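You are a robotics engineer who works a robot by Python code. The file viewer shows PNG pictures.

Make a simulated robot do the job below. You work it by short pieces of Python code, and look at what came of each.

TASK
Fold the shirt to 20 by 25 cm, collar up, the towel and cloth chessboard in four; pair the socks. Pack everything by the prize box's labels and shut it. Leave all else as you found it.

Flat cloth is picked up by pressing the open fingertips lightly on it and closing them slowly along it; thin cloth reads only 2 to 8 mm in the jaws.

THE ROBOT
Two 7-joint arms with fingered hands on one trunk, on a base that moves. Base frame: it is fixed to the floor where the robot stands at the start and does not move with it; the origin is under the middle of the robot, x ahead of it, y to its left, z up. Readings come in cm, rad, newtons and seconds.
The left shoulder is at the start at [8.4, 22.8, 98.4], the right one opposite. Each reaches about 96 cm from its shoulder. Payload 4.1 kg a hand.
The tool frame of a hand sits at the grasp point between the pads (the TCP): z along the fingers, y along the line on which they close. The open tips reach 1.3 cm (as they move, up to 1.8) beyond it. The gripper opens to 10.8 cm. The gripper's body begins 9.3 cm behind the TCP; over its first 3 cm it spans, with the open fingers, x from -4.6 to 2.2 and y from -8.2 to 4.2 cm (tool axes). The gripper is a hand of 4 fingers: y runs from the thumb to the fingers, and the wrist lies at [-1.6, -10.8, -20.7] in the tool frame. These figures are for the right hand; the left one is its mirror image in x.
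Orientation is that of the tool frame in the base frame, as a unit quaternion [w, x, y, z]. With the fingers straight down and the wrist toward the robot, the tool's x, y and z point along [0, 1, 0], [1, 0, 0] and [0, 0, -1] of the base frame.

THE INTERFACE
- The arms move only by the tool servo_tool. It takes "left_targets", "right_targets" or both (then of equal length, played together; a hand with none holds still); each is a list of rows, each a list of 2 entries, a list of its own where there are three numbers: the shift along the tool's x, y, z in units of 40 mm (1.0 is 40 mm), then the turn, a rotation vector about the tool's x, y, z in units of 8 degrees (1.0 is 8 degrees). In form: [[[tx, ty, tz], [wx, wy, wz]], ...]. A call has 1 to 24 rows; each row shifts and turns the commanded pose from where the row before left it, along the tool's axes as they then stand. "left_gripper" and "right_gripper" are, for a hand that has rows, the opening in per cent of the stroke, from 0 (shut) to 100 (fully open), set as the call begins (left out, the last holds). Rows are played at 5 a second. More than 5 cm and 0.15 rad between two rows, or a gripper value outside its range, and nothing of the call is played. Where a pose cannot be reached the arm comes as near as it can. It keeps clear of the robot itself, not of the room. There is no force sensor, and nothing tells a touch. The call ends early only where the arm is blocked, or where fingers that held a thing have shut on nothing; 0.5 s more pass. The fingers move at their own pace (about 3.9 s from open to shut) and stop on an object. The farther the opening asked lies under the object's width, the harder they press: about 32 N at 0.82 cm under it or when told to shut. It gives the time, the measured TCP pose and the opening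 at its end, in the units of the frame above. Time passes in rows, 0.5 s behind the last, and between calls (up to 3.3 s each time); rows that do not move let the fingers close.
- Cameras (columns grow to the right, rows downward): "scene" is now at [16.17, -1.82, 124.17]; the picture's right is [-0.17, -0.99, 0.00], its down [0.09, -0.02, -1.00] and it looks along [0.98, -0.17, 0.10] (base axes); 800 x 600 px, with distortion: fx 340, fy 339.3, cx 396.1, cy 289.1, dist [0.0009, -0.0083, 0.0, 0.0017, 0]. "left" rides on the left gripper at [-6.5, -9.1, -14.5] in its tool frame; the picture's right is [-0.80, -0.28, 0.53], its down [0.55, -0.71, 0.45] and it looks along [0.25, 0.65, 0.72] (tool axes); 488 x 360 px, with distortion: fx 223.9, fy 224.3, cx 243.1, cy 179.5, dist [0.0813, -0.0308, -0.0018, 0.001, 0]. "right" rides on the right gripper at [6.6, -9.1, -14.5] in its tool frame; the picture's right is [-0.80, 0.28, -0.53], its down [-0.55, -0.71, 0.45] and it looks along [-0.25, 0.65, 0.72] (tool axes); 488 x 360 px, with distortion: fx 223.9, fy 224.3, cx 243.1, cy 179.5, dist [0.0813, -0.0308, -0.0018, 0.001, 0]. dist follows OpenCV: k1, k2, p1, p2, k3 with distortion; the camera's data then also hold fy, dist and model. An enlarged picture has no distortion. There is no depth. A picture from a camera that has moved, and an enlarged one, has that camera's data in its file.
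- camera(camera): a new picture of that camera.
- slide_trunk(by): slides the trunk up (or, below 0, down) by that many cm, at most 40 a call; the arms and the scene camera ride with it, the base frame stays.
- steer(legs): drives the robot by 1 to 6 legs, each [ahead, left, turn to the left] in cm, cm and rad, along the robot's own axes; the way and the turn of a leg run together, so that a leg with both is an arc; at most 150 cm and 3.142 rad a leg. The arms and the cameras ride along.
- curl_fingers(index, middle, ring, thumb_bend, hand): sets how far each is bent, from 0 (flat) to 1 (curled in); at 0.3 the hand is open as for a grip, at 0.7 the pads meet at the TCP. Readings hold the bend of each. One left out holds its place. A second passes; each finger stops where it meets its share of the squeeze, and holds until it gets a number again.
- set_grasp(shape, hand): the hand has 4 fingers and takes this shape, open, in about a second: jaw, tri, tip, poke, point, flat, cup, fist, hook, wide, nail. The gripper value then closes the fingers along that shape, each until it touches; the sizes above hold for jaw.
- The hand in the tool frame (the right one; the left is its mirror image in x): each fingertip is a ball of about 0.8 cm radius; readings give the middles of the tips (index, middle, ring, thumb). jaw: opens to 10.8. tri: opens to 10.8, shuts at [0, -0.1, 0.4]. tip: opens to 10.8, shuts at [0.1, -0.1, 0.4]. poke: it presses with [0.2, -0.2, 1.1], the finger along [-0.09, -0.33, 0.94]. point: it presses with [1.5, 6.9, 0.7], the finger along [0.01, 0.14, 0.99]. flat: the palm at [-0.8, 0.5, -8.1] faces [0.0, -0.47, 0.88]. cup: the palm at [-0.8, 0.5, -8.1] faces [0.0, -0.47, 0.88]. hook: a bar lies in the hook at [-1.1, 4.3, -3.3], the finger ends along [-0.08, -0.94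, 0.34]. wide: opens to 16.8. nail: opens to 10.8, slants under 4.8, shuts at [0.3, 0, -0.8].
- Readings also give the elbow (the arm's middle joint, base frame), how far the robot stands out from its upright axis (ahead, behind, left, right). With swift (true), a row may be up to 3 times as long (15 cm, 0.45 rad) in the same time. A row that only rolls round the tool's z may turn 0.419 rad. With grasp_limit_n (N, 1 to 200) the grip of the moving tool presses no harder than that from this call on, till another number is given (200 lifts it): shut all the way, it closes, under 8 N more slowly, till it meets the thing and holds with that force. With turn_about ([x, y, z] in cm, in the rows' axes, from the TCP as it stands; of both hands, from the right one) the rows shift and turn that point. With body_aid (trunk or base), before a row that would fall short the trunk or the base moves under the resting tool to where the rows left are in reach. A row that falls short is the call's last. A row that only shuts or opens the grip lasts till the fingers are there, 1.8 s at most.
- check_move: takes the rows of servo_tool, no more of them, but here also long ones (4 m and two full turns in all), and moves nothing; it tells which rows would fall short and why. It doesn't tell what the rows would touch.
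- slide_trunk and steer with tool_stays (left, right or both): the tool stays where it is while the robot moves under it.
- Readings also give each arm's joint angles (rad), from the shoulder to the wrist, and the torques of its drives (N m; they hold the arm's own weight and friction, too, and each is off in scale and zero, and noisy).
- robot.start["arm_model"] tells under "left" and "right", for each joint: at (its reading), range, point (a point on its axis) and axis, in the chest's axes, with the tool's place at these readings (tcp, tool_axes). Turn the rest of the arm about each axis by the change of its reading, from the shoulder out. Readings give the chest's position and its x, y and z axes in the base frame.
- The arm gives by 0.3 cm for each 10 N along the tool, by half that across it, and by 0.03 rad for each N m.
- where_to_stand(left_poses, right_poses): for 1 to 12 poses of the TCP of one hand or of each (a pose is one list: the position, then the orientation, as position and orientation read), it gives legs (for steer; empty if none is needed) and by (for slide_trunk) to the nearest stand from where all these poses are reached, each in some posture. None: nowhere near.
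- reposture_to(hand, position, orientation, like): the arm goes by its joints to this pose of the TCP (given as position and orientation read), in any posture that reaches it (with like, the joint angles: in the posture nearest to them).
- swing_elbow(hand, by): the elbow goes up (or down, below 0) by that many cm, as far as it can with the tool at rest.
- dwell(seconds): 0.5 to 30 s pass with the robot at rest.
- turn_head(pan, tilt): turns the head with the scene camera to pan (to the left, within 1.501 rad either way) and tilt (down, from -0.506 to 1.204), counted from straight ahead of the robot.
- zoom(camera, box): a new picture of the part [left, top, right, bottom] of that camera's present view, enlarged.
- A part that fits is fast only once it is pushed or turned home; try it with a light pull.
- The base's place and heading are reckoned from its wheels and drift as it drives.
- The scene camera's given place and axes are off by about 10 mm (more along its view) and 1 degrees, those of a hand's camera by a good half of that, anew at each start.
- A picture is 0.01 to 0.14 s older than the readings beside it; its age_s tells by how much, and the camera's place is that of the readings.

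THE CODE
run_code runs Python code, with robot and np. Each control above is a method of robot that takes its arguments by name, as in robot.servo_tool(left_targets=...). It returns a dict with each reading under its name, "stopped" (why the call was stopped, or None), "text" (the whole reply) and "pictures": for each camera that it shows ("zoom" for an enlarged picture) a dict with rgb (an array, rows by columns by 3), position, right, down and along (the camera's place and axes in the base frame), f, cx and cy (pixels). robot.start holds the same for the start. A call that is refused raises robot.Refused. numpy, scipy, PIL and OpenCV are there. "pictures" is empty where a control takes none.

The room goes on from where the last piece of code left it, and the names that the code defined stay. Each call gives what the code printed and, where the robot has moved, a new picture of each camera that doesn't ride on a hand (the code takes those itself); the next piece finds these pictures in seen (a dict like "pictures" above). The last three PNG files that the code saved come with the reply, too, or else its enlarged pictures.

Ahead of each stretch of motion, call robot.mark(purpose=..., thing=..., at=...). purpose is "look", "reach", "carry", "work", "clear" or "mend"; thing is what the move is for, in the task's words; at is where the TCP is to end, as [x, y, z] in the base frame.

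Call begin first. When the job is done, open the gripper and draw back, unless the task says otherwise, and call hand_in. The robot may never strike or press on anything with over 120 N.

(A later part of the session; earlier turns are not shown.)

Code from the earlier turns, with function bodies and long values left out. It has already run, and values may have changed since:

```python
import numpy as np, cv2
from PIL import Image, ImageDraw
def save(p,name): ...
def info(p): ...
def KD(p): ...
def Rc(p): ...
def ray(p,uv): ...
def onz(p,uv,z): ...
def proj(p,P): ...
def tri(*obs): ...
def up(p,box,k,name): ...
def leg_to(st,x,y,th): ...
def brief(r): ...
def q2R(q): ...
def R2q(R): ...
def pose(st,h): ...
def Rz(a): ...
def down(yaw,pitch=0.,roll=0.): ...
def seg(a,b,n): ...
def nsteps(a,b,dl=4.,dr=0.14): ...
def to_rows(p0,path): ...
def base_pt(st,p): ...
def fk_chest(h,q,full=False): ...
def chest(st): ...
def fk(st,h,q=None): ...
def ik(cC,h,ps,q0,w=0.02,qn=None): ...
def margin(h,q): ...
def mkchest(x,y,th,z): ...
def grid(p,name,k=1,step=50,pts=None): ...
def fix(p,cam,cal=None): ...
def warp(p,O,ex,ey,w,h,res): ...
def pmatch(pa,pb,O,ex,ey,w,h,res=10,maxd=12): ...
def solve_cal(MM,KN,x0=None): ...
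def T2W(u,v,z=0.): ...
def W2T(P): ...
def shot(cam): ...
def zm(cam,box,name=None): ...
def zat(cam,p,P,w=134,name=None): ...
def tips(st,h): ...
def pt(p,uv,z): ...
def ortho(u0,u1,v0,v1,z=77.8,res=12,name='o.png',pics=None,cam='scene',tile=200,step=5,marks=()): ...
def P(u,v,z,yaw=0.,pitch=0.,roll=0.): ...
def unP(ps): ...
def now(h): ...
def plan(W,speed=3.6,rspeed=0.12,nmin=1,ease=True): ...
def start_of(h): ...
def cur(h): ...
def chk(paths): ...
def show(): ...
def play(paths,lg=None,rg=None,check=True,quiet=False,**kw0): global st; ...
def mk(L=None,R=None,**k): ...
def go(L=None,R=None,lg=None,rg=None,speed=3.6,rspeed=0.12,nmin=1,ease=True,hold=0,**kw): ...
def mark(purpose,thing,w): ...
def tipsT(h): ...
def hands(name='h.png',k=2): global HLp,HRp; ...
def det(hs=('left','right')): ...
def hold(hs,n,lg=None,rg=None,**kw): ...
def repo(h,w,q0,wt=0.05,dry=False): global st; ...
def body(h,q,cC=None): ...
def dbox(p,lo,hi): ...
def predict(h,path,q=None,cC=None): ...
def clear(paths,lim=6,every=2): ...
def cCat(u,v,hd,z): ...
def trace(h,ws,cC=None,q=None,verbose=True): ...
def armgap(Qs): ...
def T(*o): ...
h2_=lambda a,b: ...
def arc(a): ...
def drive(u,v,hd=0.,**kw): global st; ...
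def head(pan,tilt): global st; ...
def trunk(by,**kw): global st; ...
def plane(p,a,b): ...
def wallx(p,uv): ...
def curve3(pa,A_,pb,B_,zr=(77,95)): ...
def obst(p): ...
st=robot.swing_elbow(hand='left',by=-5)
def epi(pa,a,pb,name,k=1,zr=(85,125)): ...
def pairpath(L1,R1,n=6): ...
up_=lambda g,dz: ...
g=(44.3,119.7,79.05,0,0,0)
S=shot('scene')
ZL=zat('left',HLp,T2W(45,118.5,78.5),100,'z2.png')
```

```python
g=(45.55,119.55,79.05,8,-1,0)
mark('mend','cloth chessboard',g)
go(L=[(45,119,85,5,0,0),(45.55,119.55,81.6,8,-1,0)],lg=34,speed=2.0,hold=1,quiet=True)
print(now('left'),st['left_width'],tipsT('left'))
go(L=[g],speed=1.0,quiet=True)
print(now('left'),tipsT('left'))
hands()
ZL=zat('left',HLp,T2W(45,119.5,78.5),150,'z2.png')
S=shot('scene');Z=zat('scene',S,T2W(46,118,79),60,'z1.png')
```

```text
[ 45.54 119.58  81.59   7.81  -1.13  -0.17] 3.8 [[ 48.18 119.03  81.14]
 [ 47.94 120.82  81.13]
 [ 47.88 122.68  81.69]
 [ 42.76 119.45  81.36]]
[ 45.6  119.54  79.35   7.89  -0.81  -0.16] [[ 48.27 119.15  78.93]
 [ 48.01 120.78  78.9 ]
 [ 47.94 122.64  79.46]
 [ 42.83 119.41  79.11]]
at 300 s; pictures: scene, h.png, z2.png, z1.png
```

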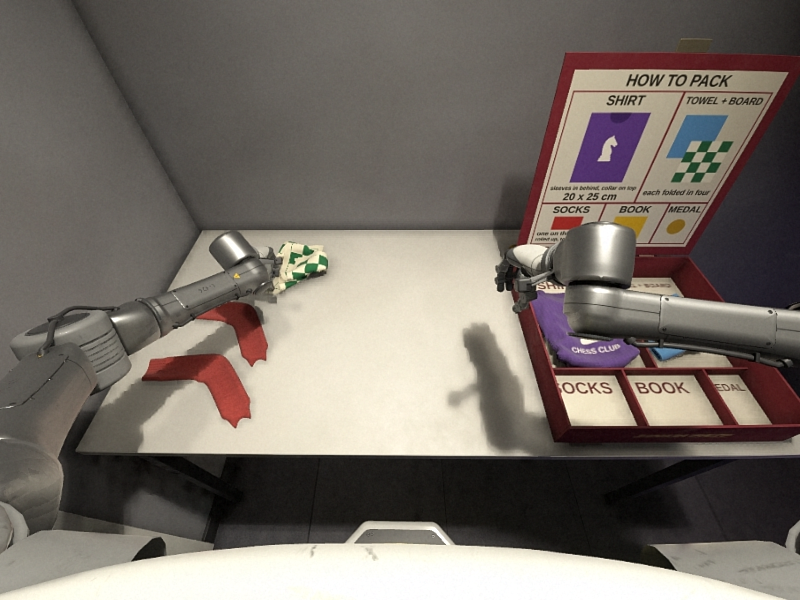

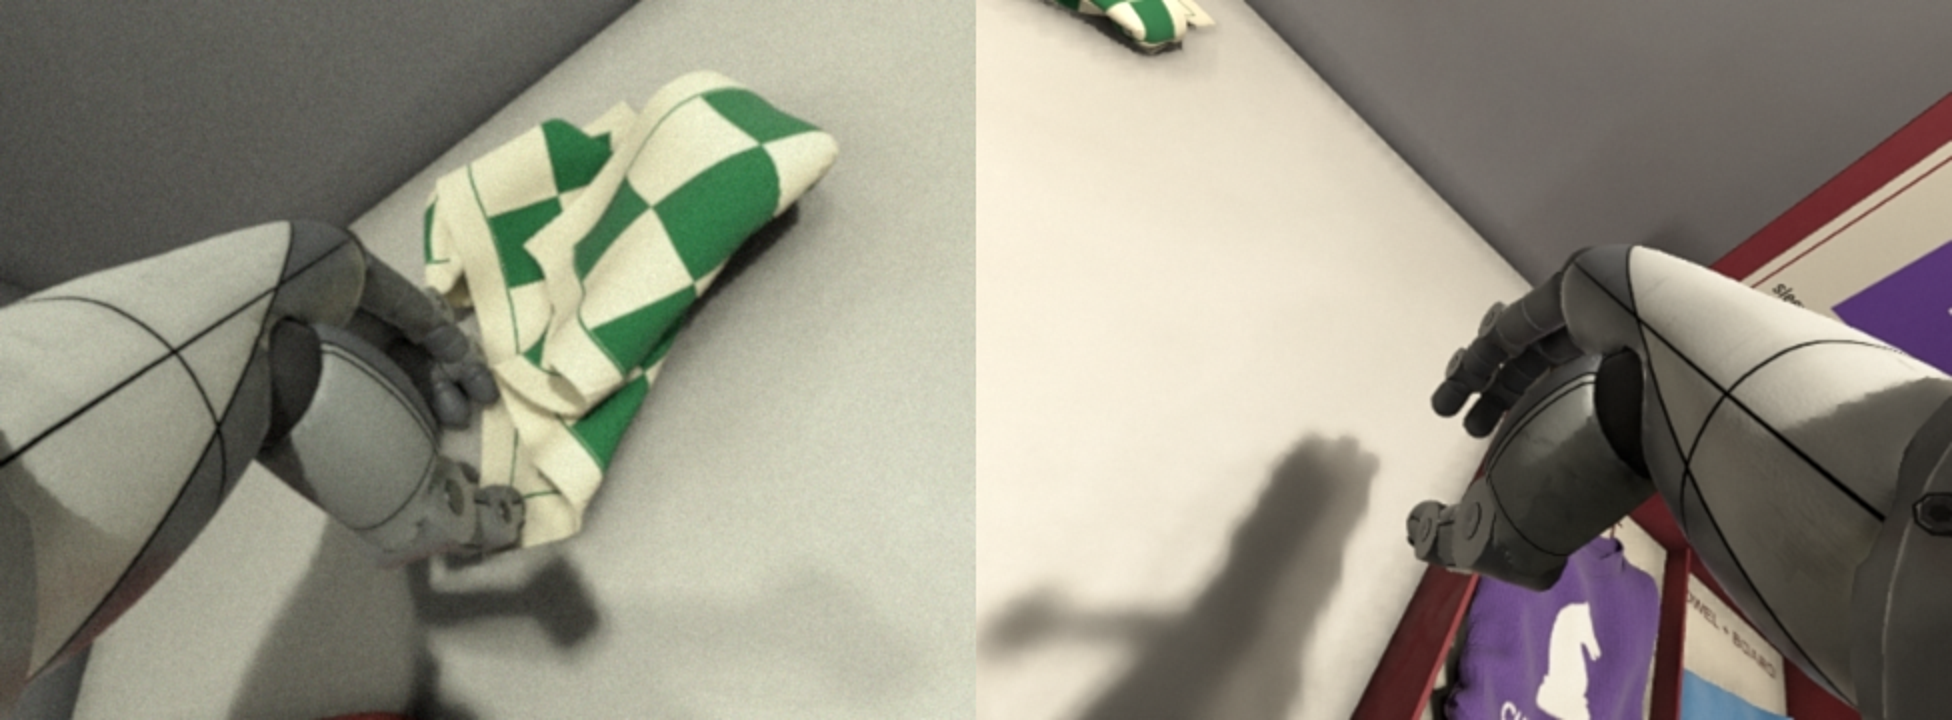

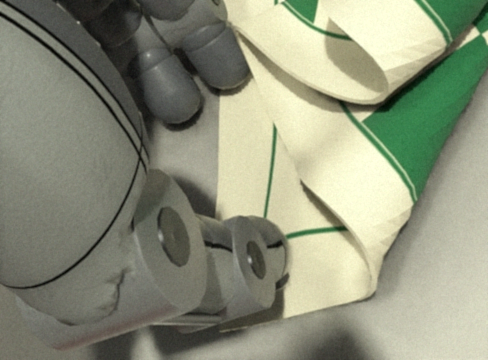

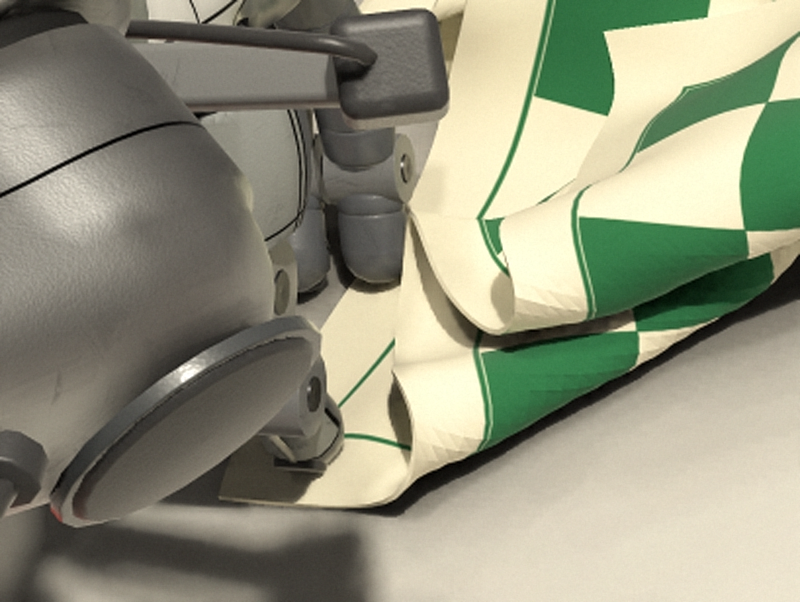

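```python
hold(('left',),7,lg=0,quiet=True)
print(now('left'),st['left_width'],tipsT('left'))
hands()
ZL=zat('left',HLp,T2W(45,119.5,78.5),150,'z2.png')
S=shot('scene');Z=zat('scene',S,T2W(46,118,79),60,'z1.png')
```

```text
[ 45.59 119.53  79.39   7.81  -0.89  -0.25] 0.0 [[ 46.31 118.64  78.88]
 [ 44.65 120.55  79.43]
 [ 45.23 122.29  79.37]
 [ 45.27 119.26  79.11]]
at 305 s; pictures: scene, h.png, z2.png, z1.png
```

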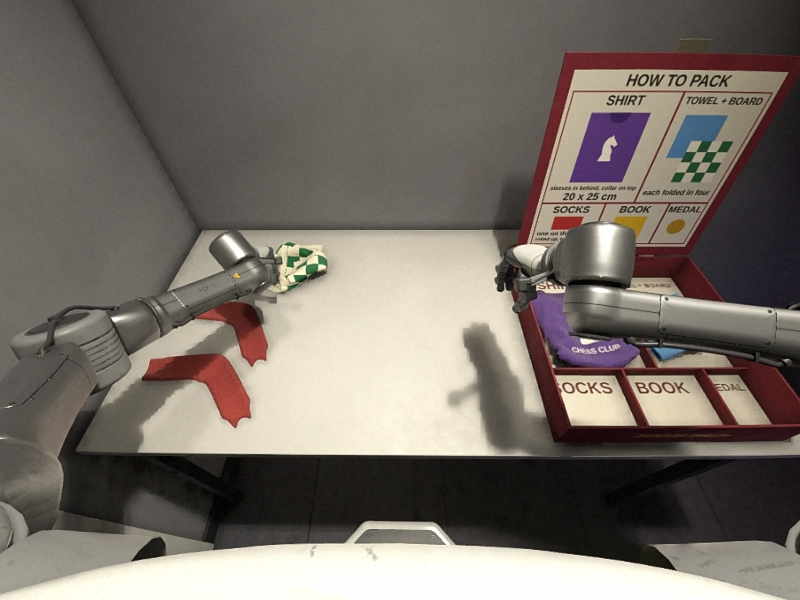

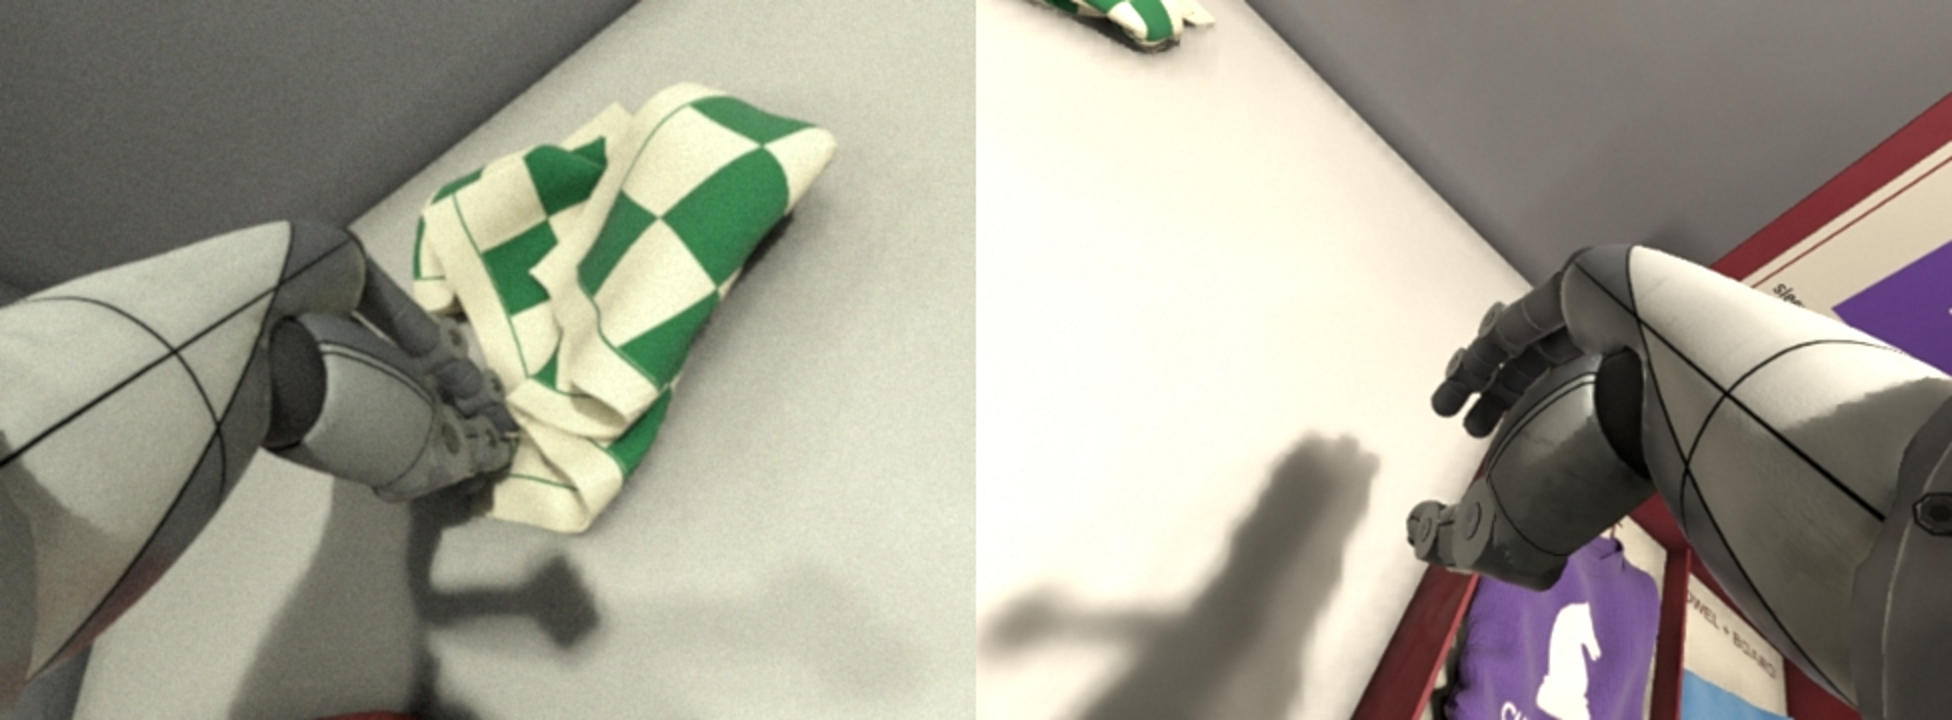

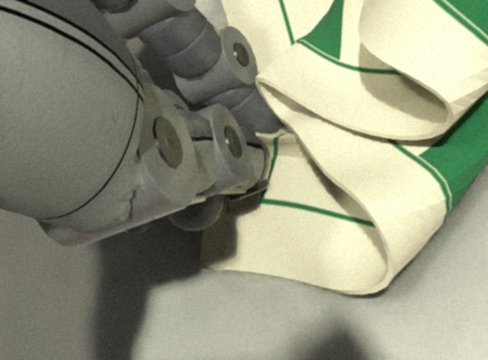

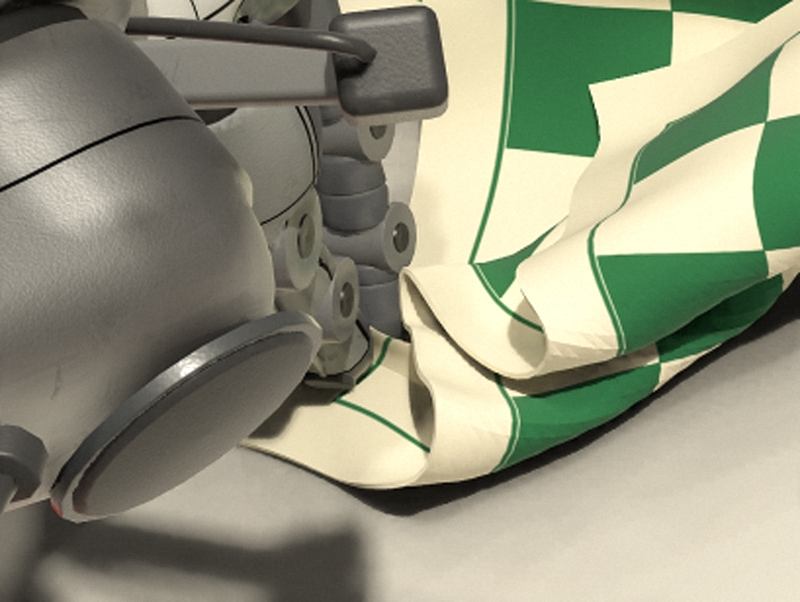

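```python
mark('work','cloth chessboard',(32,97,124))
go(L=[(45.5,119.4,82,8,0,0),(45,117.5,88,4,3,0)],speed=2.0)
print(tipsT('left'))
hands()
S=shot('scene');Z=zat('scene',S,T2W(47,114,84),130,'z1.png')
```

```text
t 306.6 stopped None base [-32.13  83.63] -0.009 chest 129.48
  left [ 44.99 117.55  88.04   3.83   2.83   0.19] err [-0.01  0.05  0.04] w 0.0 elbow [  2. 132. 114.] q [ 0.8   0.89 -1.06  1.43  0.58 -0.85  1.03]
  right [ 22.41  62.1  100.11  10.16   0.08   0.08] err [0. 0. 0.] w 3.74 elbow [ -4.  28. 120.] q [ 0.77  1.16 -1.09  2.38  0.55 -1.27  1.27]
[[ 45.78 116.66  87.53]
 [ 43.97 118.58  88.15]
 [ 44.83 120.33  88.04]
 [ 44.81 117.34  87.7 ]]
at 307 s; pictures: scene, h.png, z1.png
```

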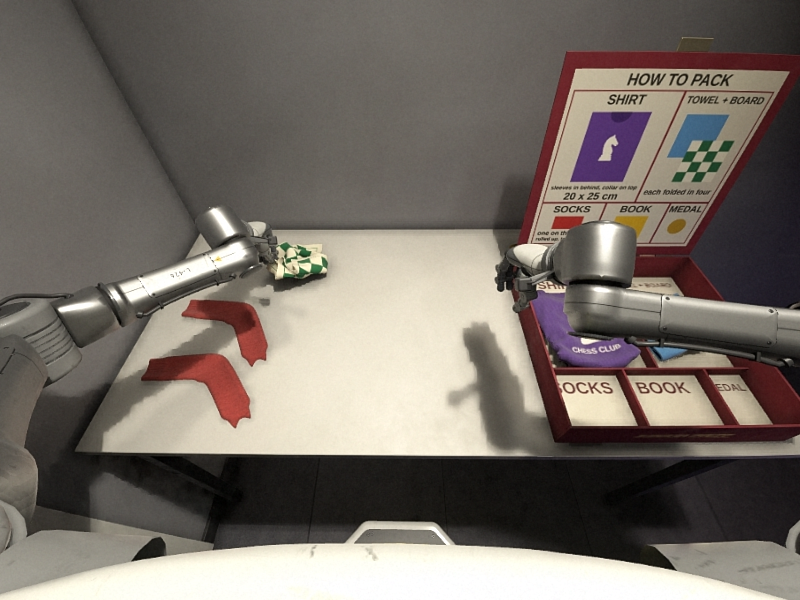

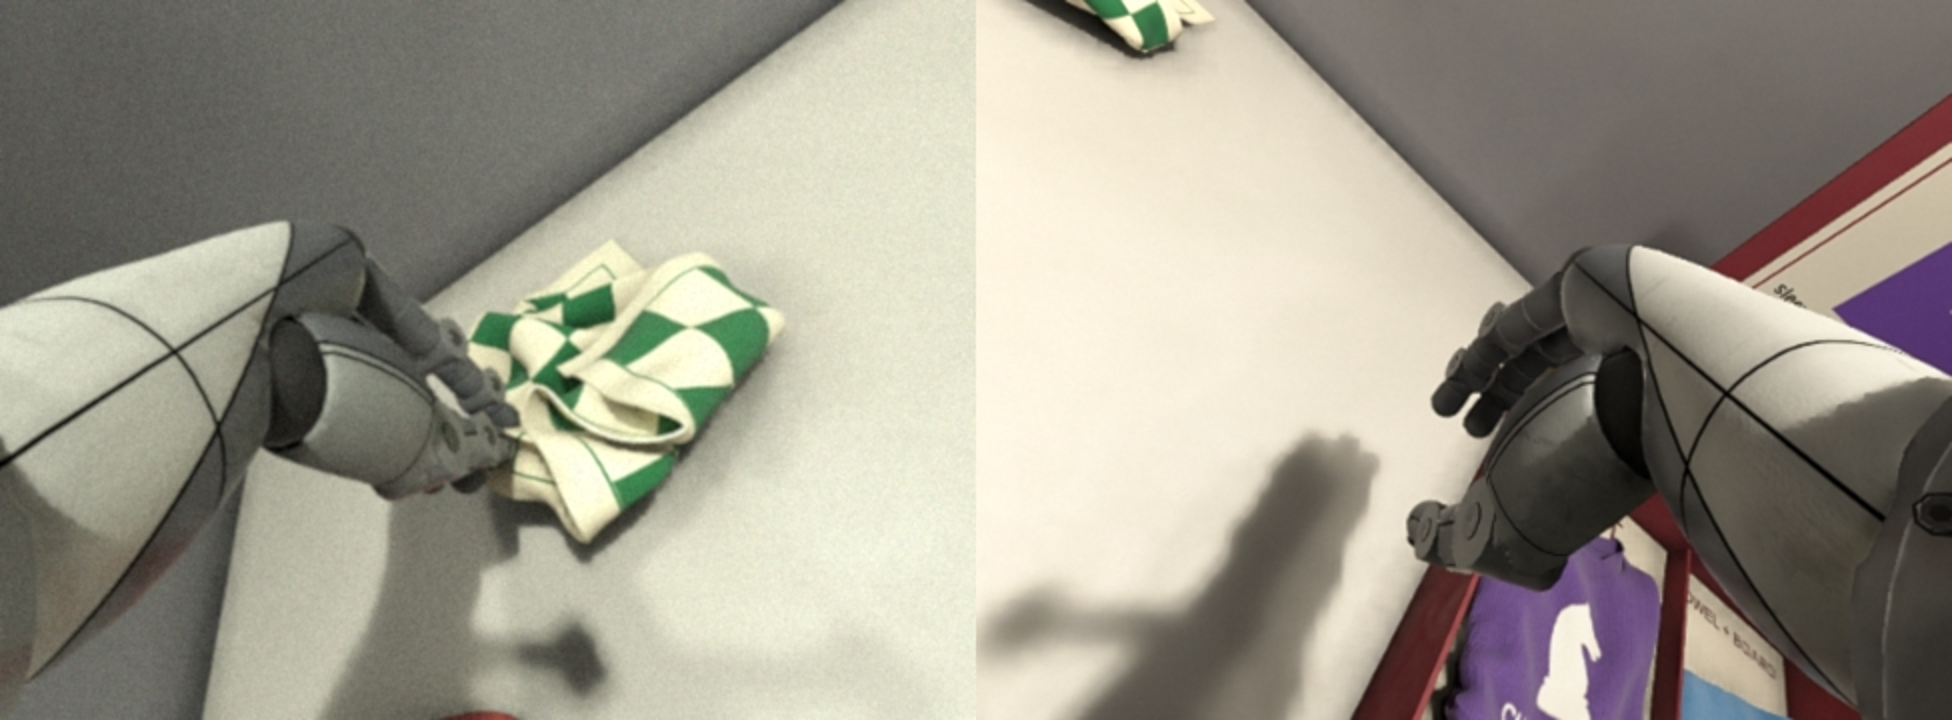

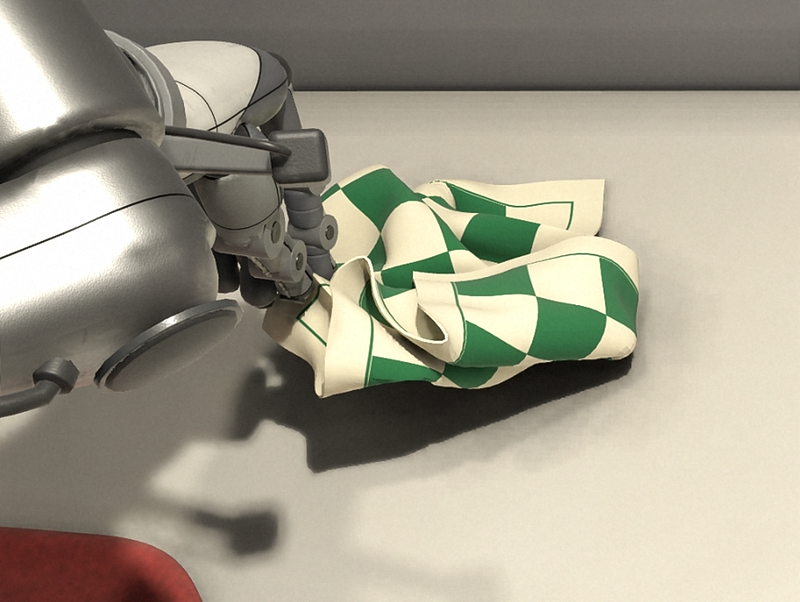

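```python
for ws in ([(44,113,102,0,8,0),(38,103,118,-8,15,0),(33,97,128,-12,20,0)],[(44,113,102,0,5,0),(38,103,118,-8,8,0),(33,97,128,-12,10,0)]):
    p=mk(L=ws);print(chk(p));clear(p)
```

```text
(True, 'every row is in reach')
 clear left {} end q [ 1.24  1.04 -0.86  2.25  0.79 -1.44  1.21] min margin 0.26
(True, 'every row is in reach')
 clear left {} end q [ 1.34  1.02 -0.87  2.15  1.02 -1.5   1.15] min margin 0.36
at 307 s; pictures: scene
```

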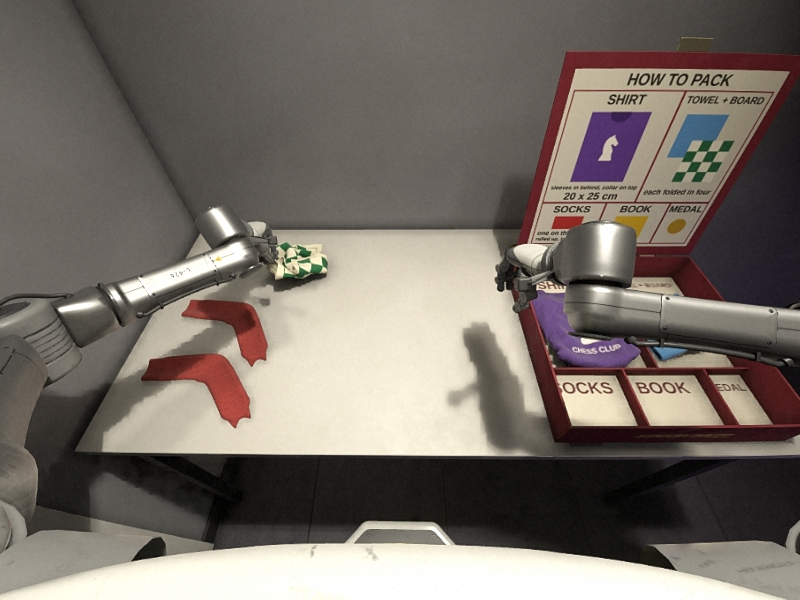

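```python
p=mk(L=[(44,113,102,0,6,0),(38,103,117,-8,10,0),(33,95,126,-12,14,0)],speed=3.2)
play(p)
hands()
S=shot('scene');Z=zat('scene',S,T2W(33,95,104),360,'z1.png')
```

```text
t 311.3 stopped None base [-32.13  83.63] -0.009 chest 129.82
  left [ 32.93  95.08 125.94 -11.94  13.98  -0.24] err [-0.07  0.08 -0.06] w 0.0 elbow [  8. 130. 131.] q [ 1.28  0.99 -0.89  2.21  0.86 -1.5   1.22]
  right [ 22.4   62.07 100.1   10.16   0.08   0.08] err [0. 0. 0.] w 3.74 elbow [ -4.  28. 121.] q [ 0.76  1.16 -1.09  2.38  0.54 -1.27  1.27]
at 313 s; pictures: scene, h.png, z1.png
```

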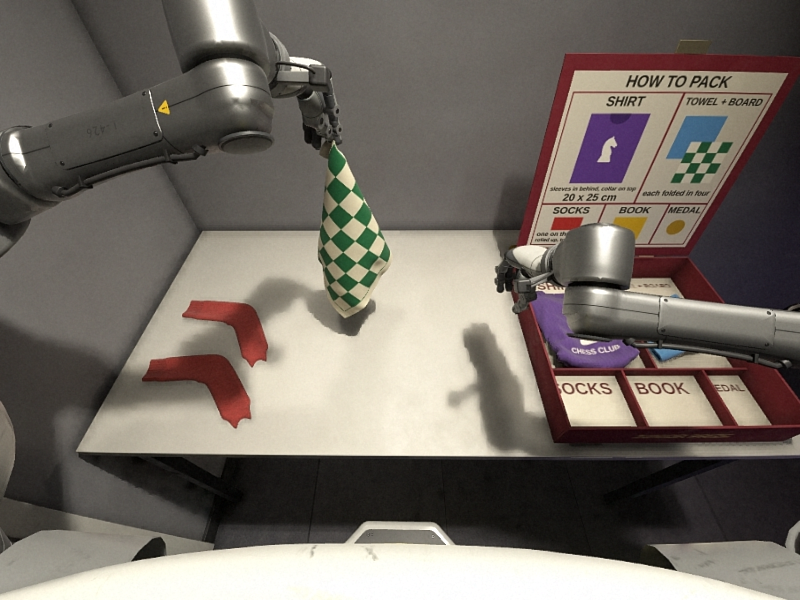

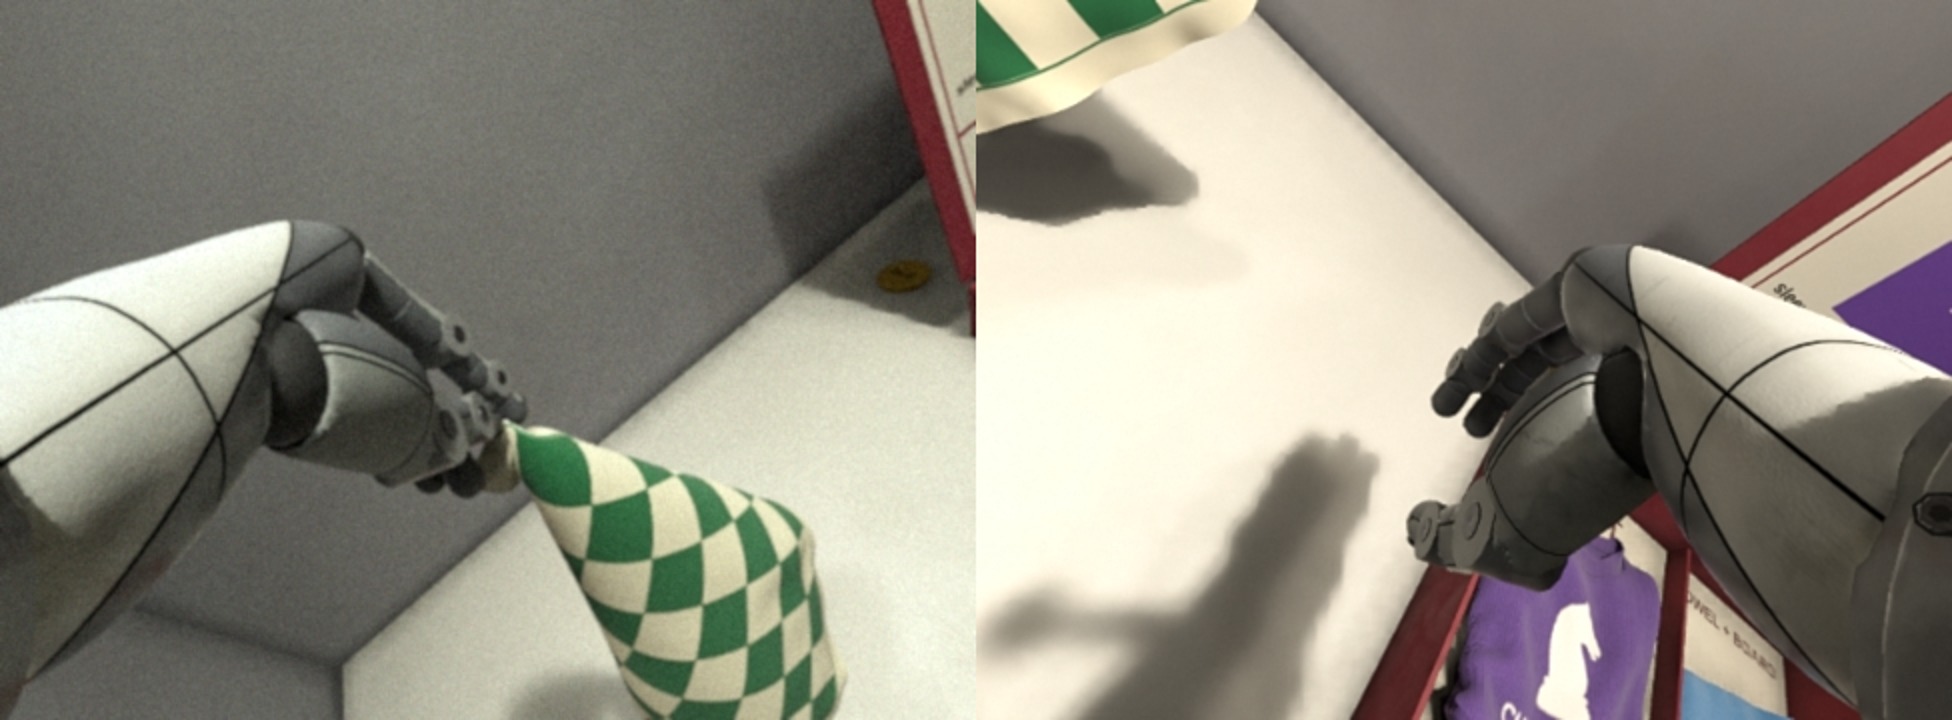

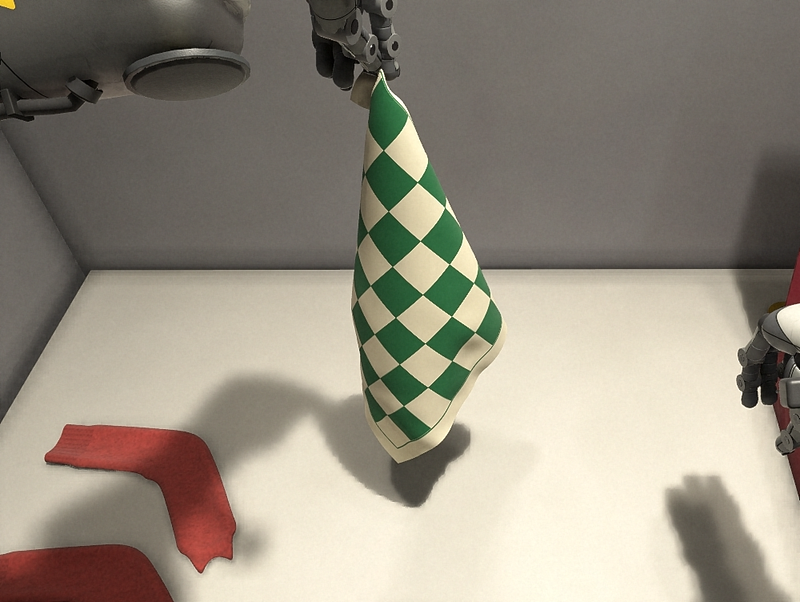

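```python
for yl,pl,rl in ((-75,10,0),(-75,0,0),(-75,10,-12),(-85,10,-12)):
    p=mk(L=[(33,98,126,yl,pl,rl)],R=[(30,70,98,0,0,55)]);print(yl,pl,rl,chk(p),len(p['left']));Q=clear(p);print(armgap(Q))
```

```text
-75 10 0 (True, 'every row is in reach') 11
 clear left {} end q [ 1.2   1.   -0.6   1.77  1.84 -1.29 -0.29] min margin 0.32
 clear right {} end q [ 0.47  0.95 -0.83  1.98  0.77 -0.45  1.4 ] min margin 0.16
 arm gap (29.8, 'cam', 'cam', 0)
None
-75 0 0 (True, 'every row is in reach') 11
 clear left {} end q [ 1.3   0.96 -0.68  1.73  1.79 -1.43 -0.24] min margin 0.32
 clear right {} end q [ 0.47  0.95 -0.83  1.98  0.77 -0.45  1.4 ] min margin 0.16
 arm gap (29.9, 'cam', 'cam', 0)
None
-75 10 -12 (True, 'every row is in reach') 11
 clear left {} end q [ 1.21  0.91 -0.54  1.59  1.96 -1.45 -0.3 ] min margin 0.32
 clear right {} end q [ 0.47  0.95 -0.83  1.98  0.77 -0.45  1.4 ] min margin 0.16
 arm gap (30.0, 'cam', 'cam', 0)
None
-85 10 -12 (True, 'every row is in reach') 13
 clear left {} end q [ 1.25  0.86 -0.54  1.46  2.03 -1.58 -0.47] min margin 0.32
 clear right {} end q [ 0.47  0.95 -0.83  1.98  0.77 -0.45  1.4 ] min margin 0.16
 arm gap (29.9, 'cam', 'cam', 0)
None
at 316 s; pictures: scene
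```

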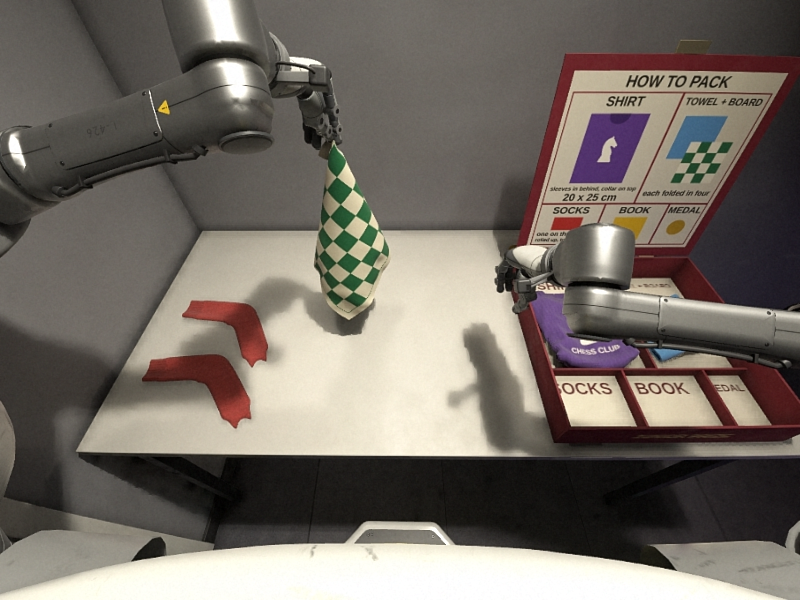

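```python
mark('reach','cloth chessboard',(33,88,97))
p=mk(L=[(33,98,126,-75,10,0)],R=[(30,70,98,0,0,55)])
for h in p:p[h]+=[p[h][-1]]*3
play(p,rg=45)
hands()
S=shot('scene');Z=zat('scene',S,T2W(33,93,102),300,'z1.png')
```

```text
t 320.6 stopped None base [-32.13  83.63] -0.009 chest 129.53
  left [ 32.97  98.07 126.03 -75.    10.35   0.08] err [-0.03  0.07  0.03] w 0.0 elbow [  6. 133. 132.] q [ 1.25  1.06 -0.68  1.79  1.89 -1.22 -0.3 ]
  right [29.99 70.16 98.02  0.06 -0.14 55.15] err [-0.01  0.16  0.02] w 4.75 elbow [ -8.  31. 110.] q [ 0.47  0.95 -0.81  2.    0.77 -0.47  1.4 ]
at 322 s; pictures: scene, h.png, z1.png
```

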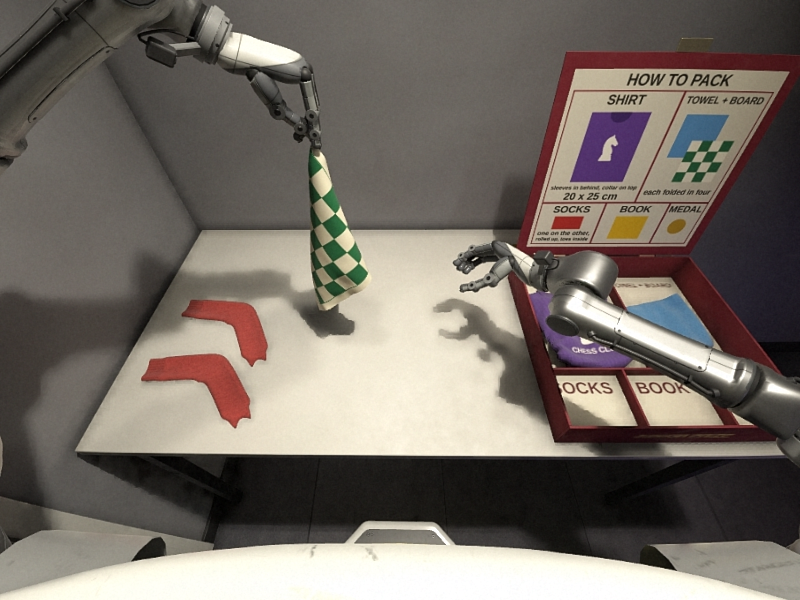

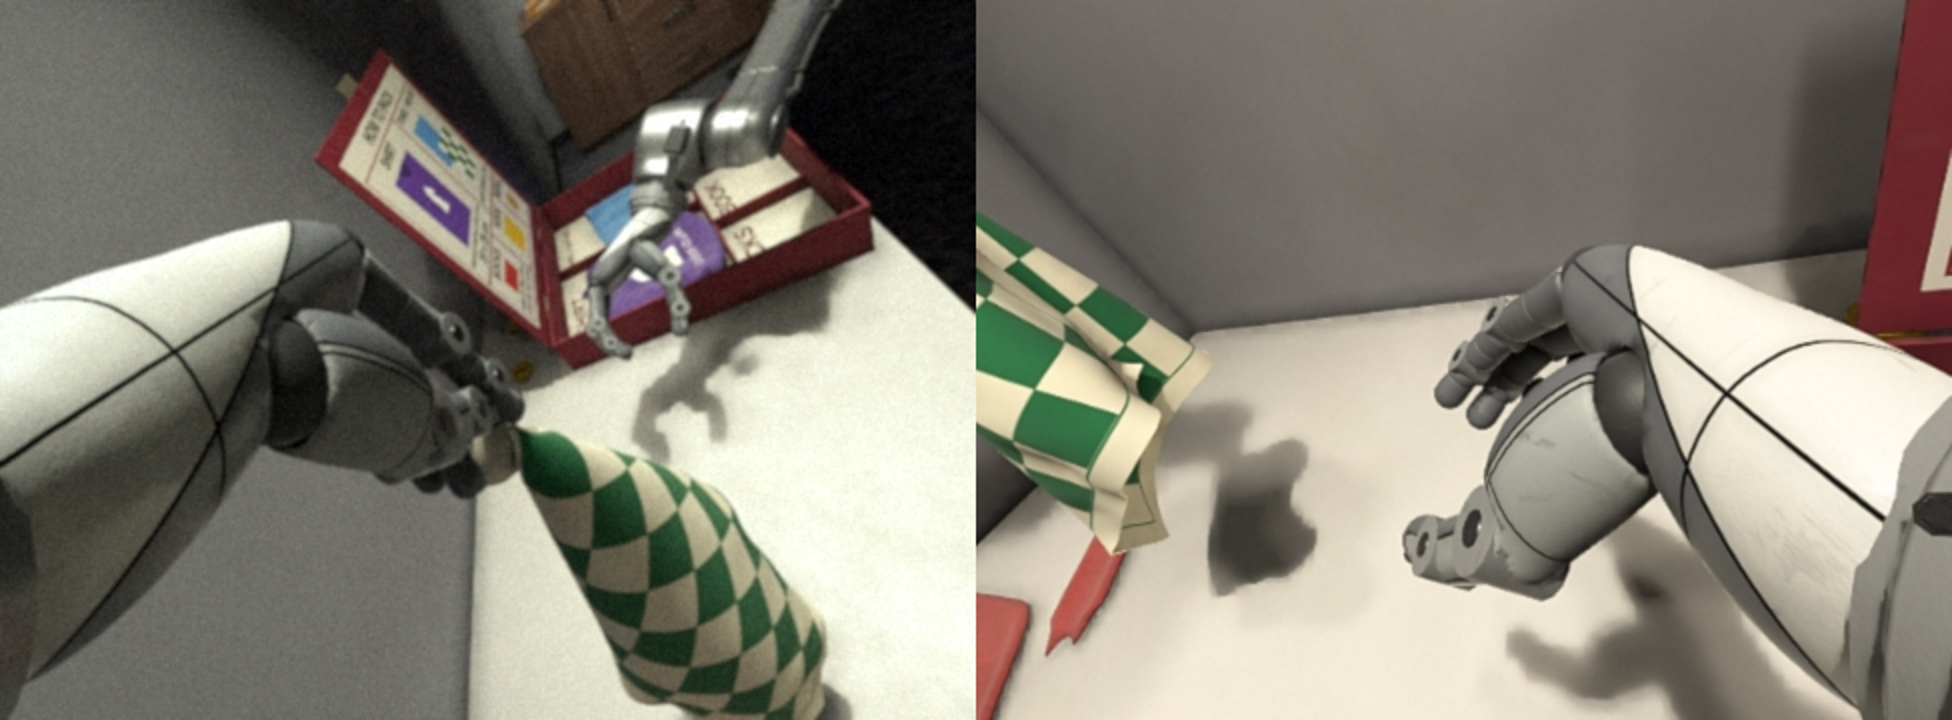

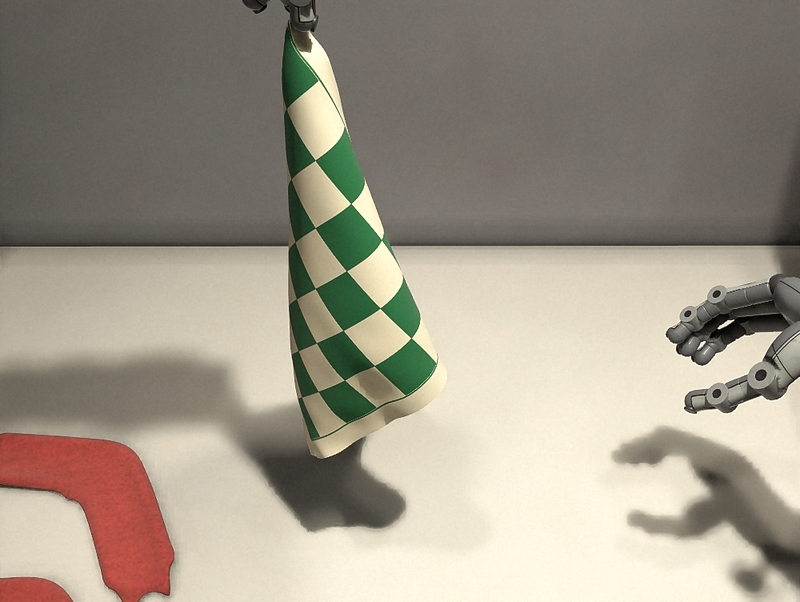

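```python
ZR=zm('right',[0,90,260,282],'z2.png')
Image.fromarray(ZR['rgb']).resize((1464,1080),Image.LANCZOS).save('z2.png')
ZR2=zm('right',[30,150,160,246],'z3.png')
Image.fromarray(ZR2['rgb']).resize((976,720),Image.LANCZOS).save('z3.png')
S=shot('scene');Z=zat('scene',S,T2W(33,94,95),140,'z1.png')
print(W2T(HRp['position']),W2T(S['position']))
```

```text
[ 21.11  61.23 111.93] [-19.06  83.33 150.92]
at 323 s; pictures: z2.png, z3.png, z1.png
```

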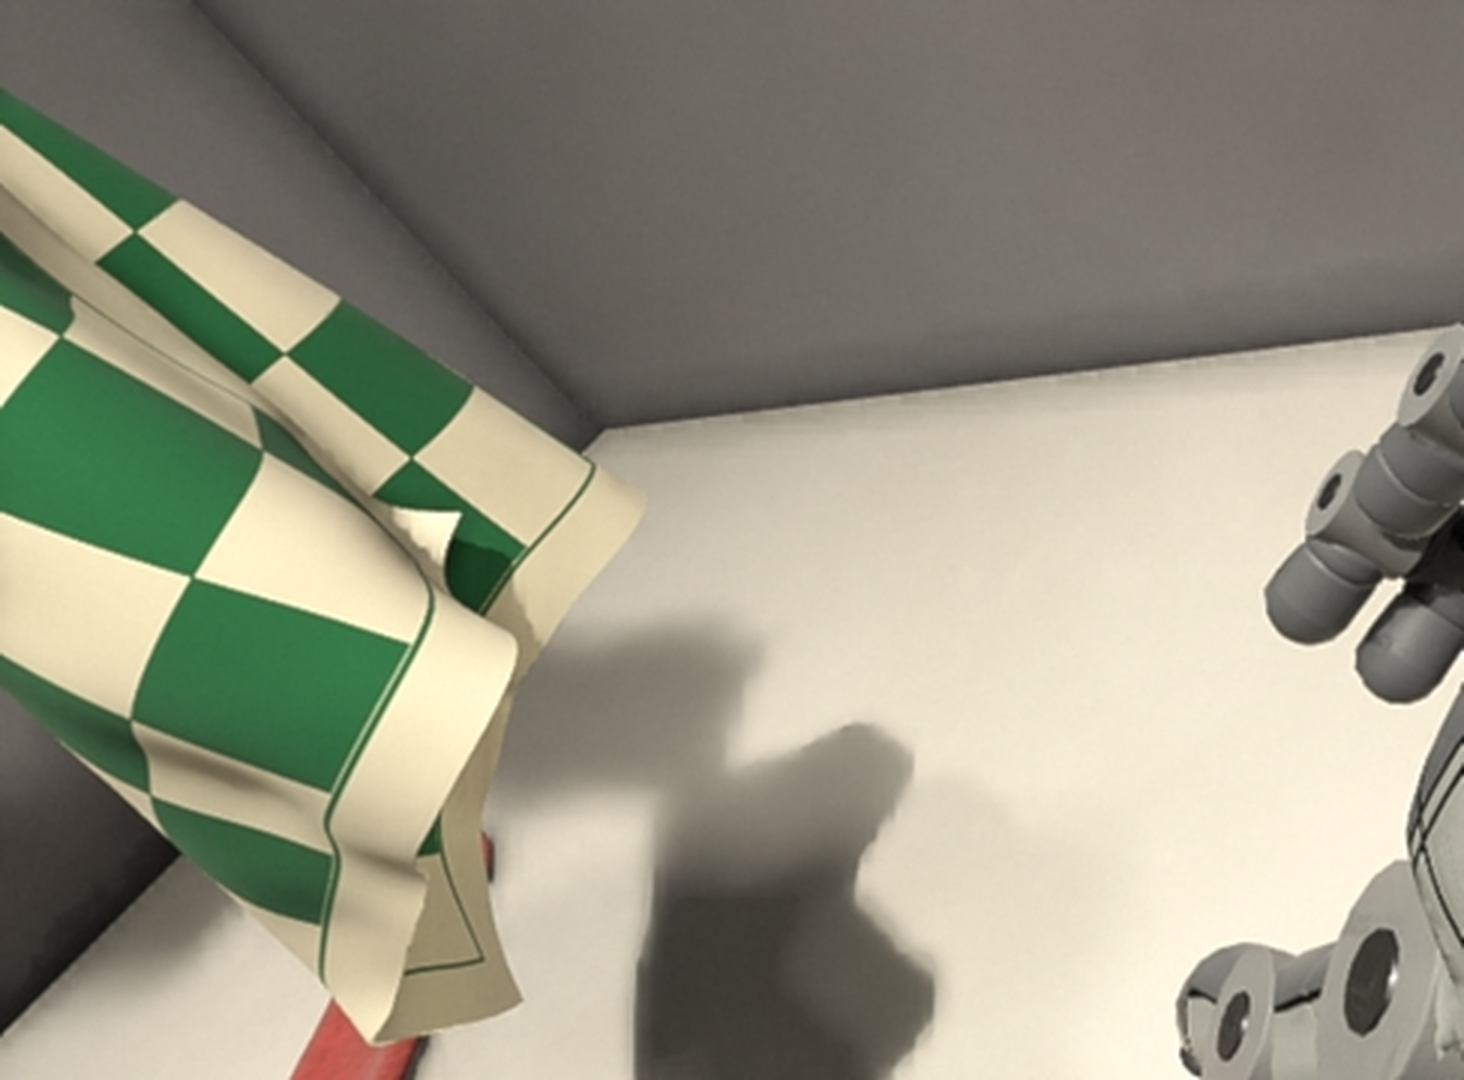

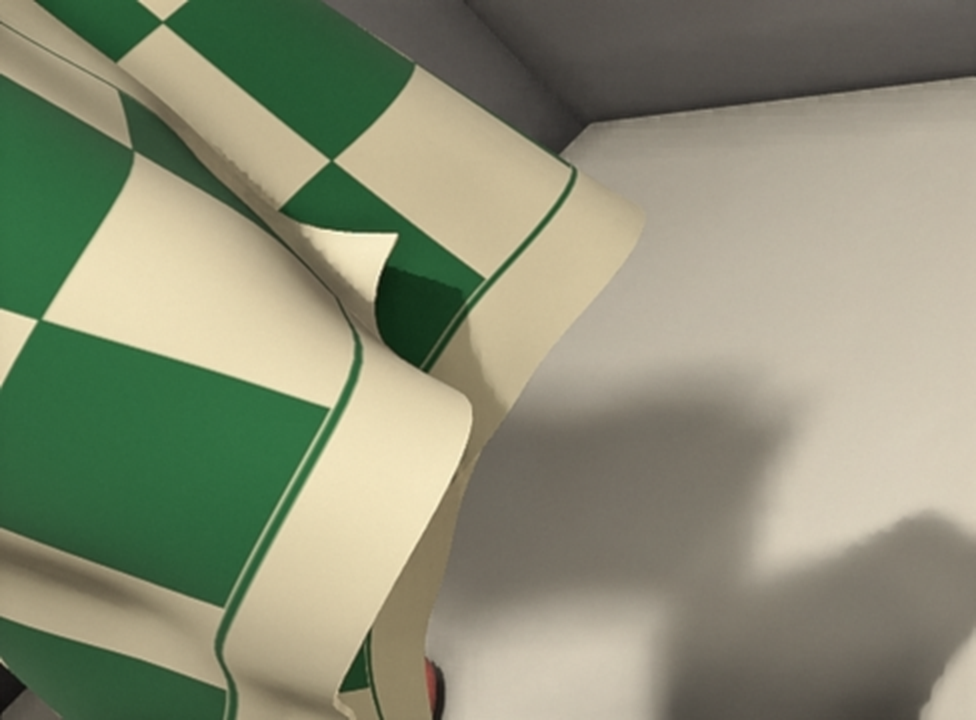

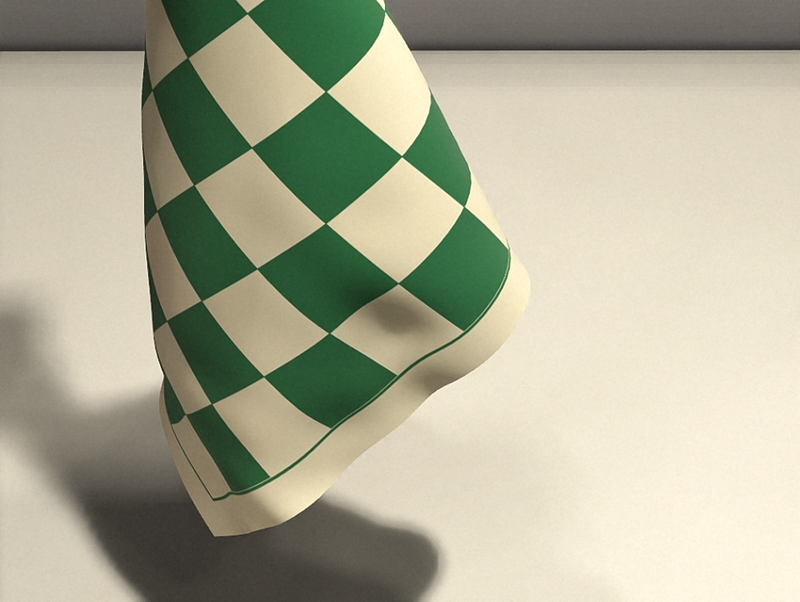

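```python
ZR=zm('right',[0,130,200,278])
S=shot('scene');Z=zat('scene',S,T2W(33,94,95),140,'z1.png')
ZRb=zm('right',[0,130,200,278])
Image.fromarray(np.hstack([ZR['rgb'],ZRb['rgb']])).resize((1952,720),Image.LANCZOS).save('z2.png')
print(np.abs(ZR['rgb'].astype(int)-ZRb['rgb']).mean())
```

```text
4.571875
at 323 s; pictures: z1.png, z2.png
```

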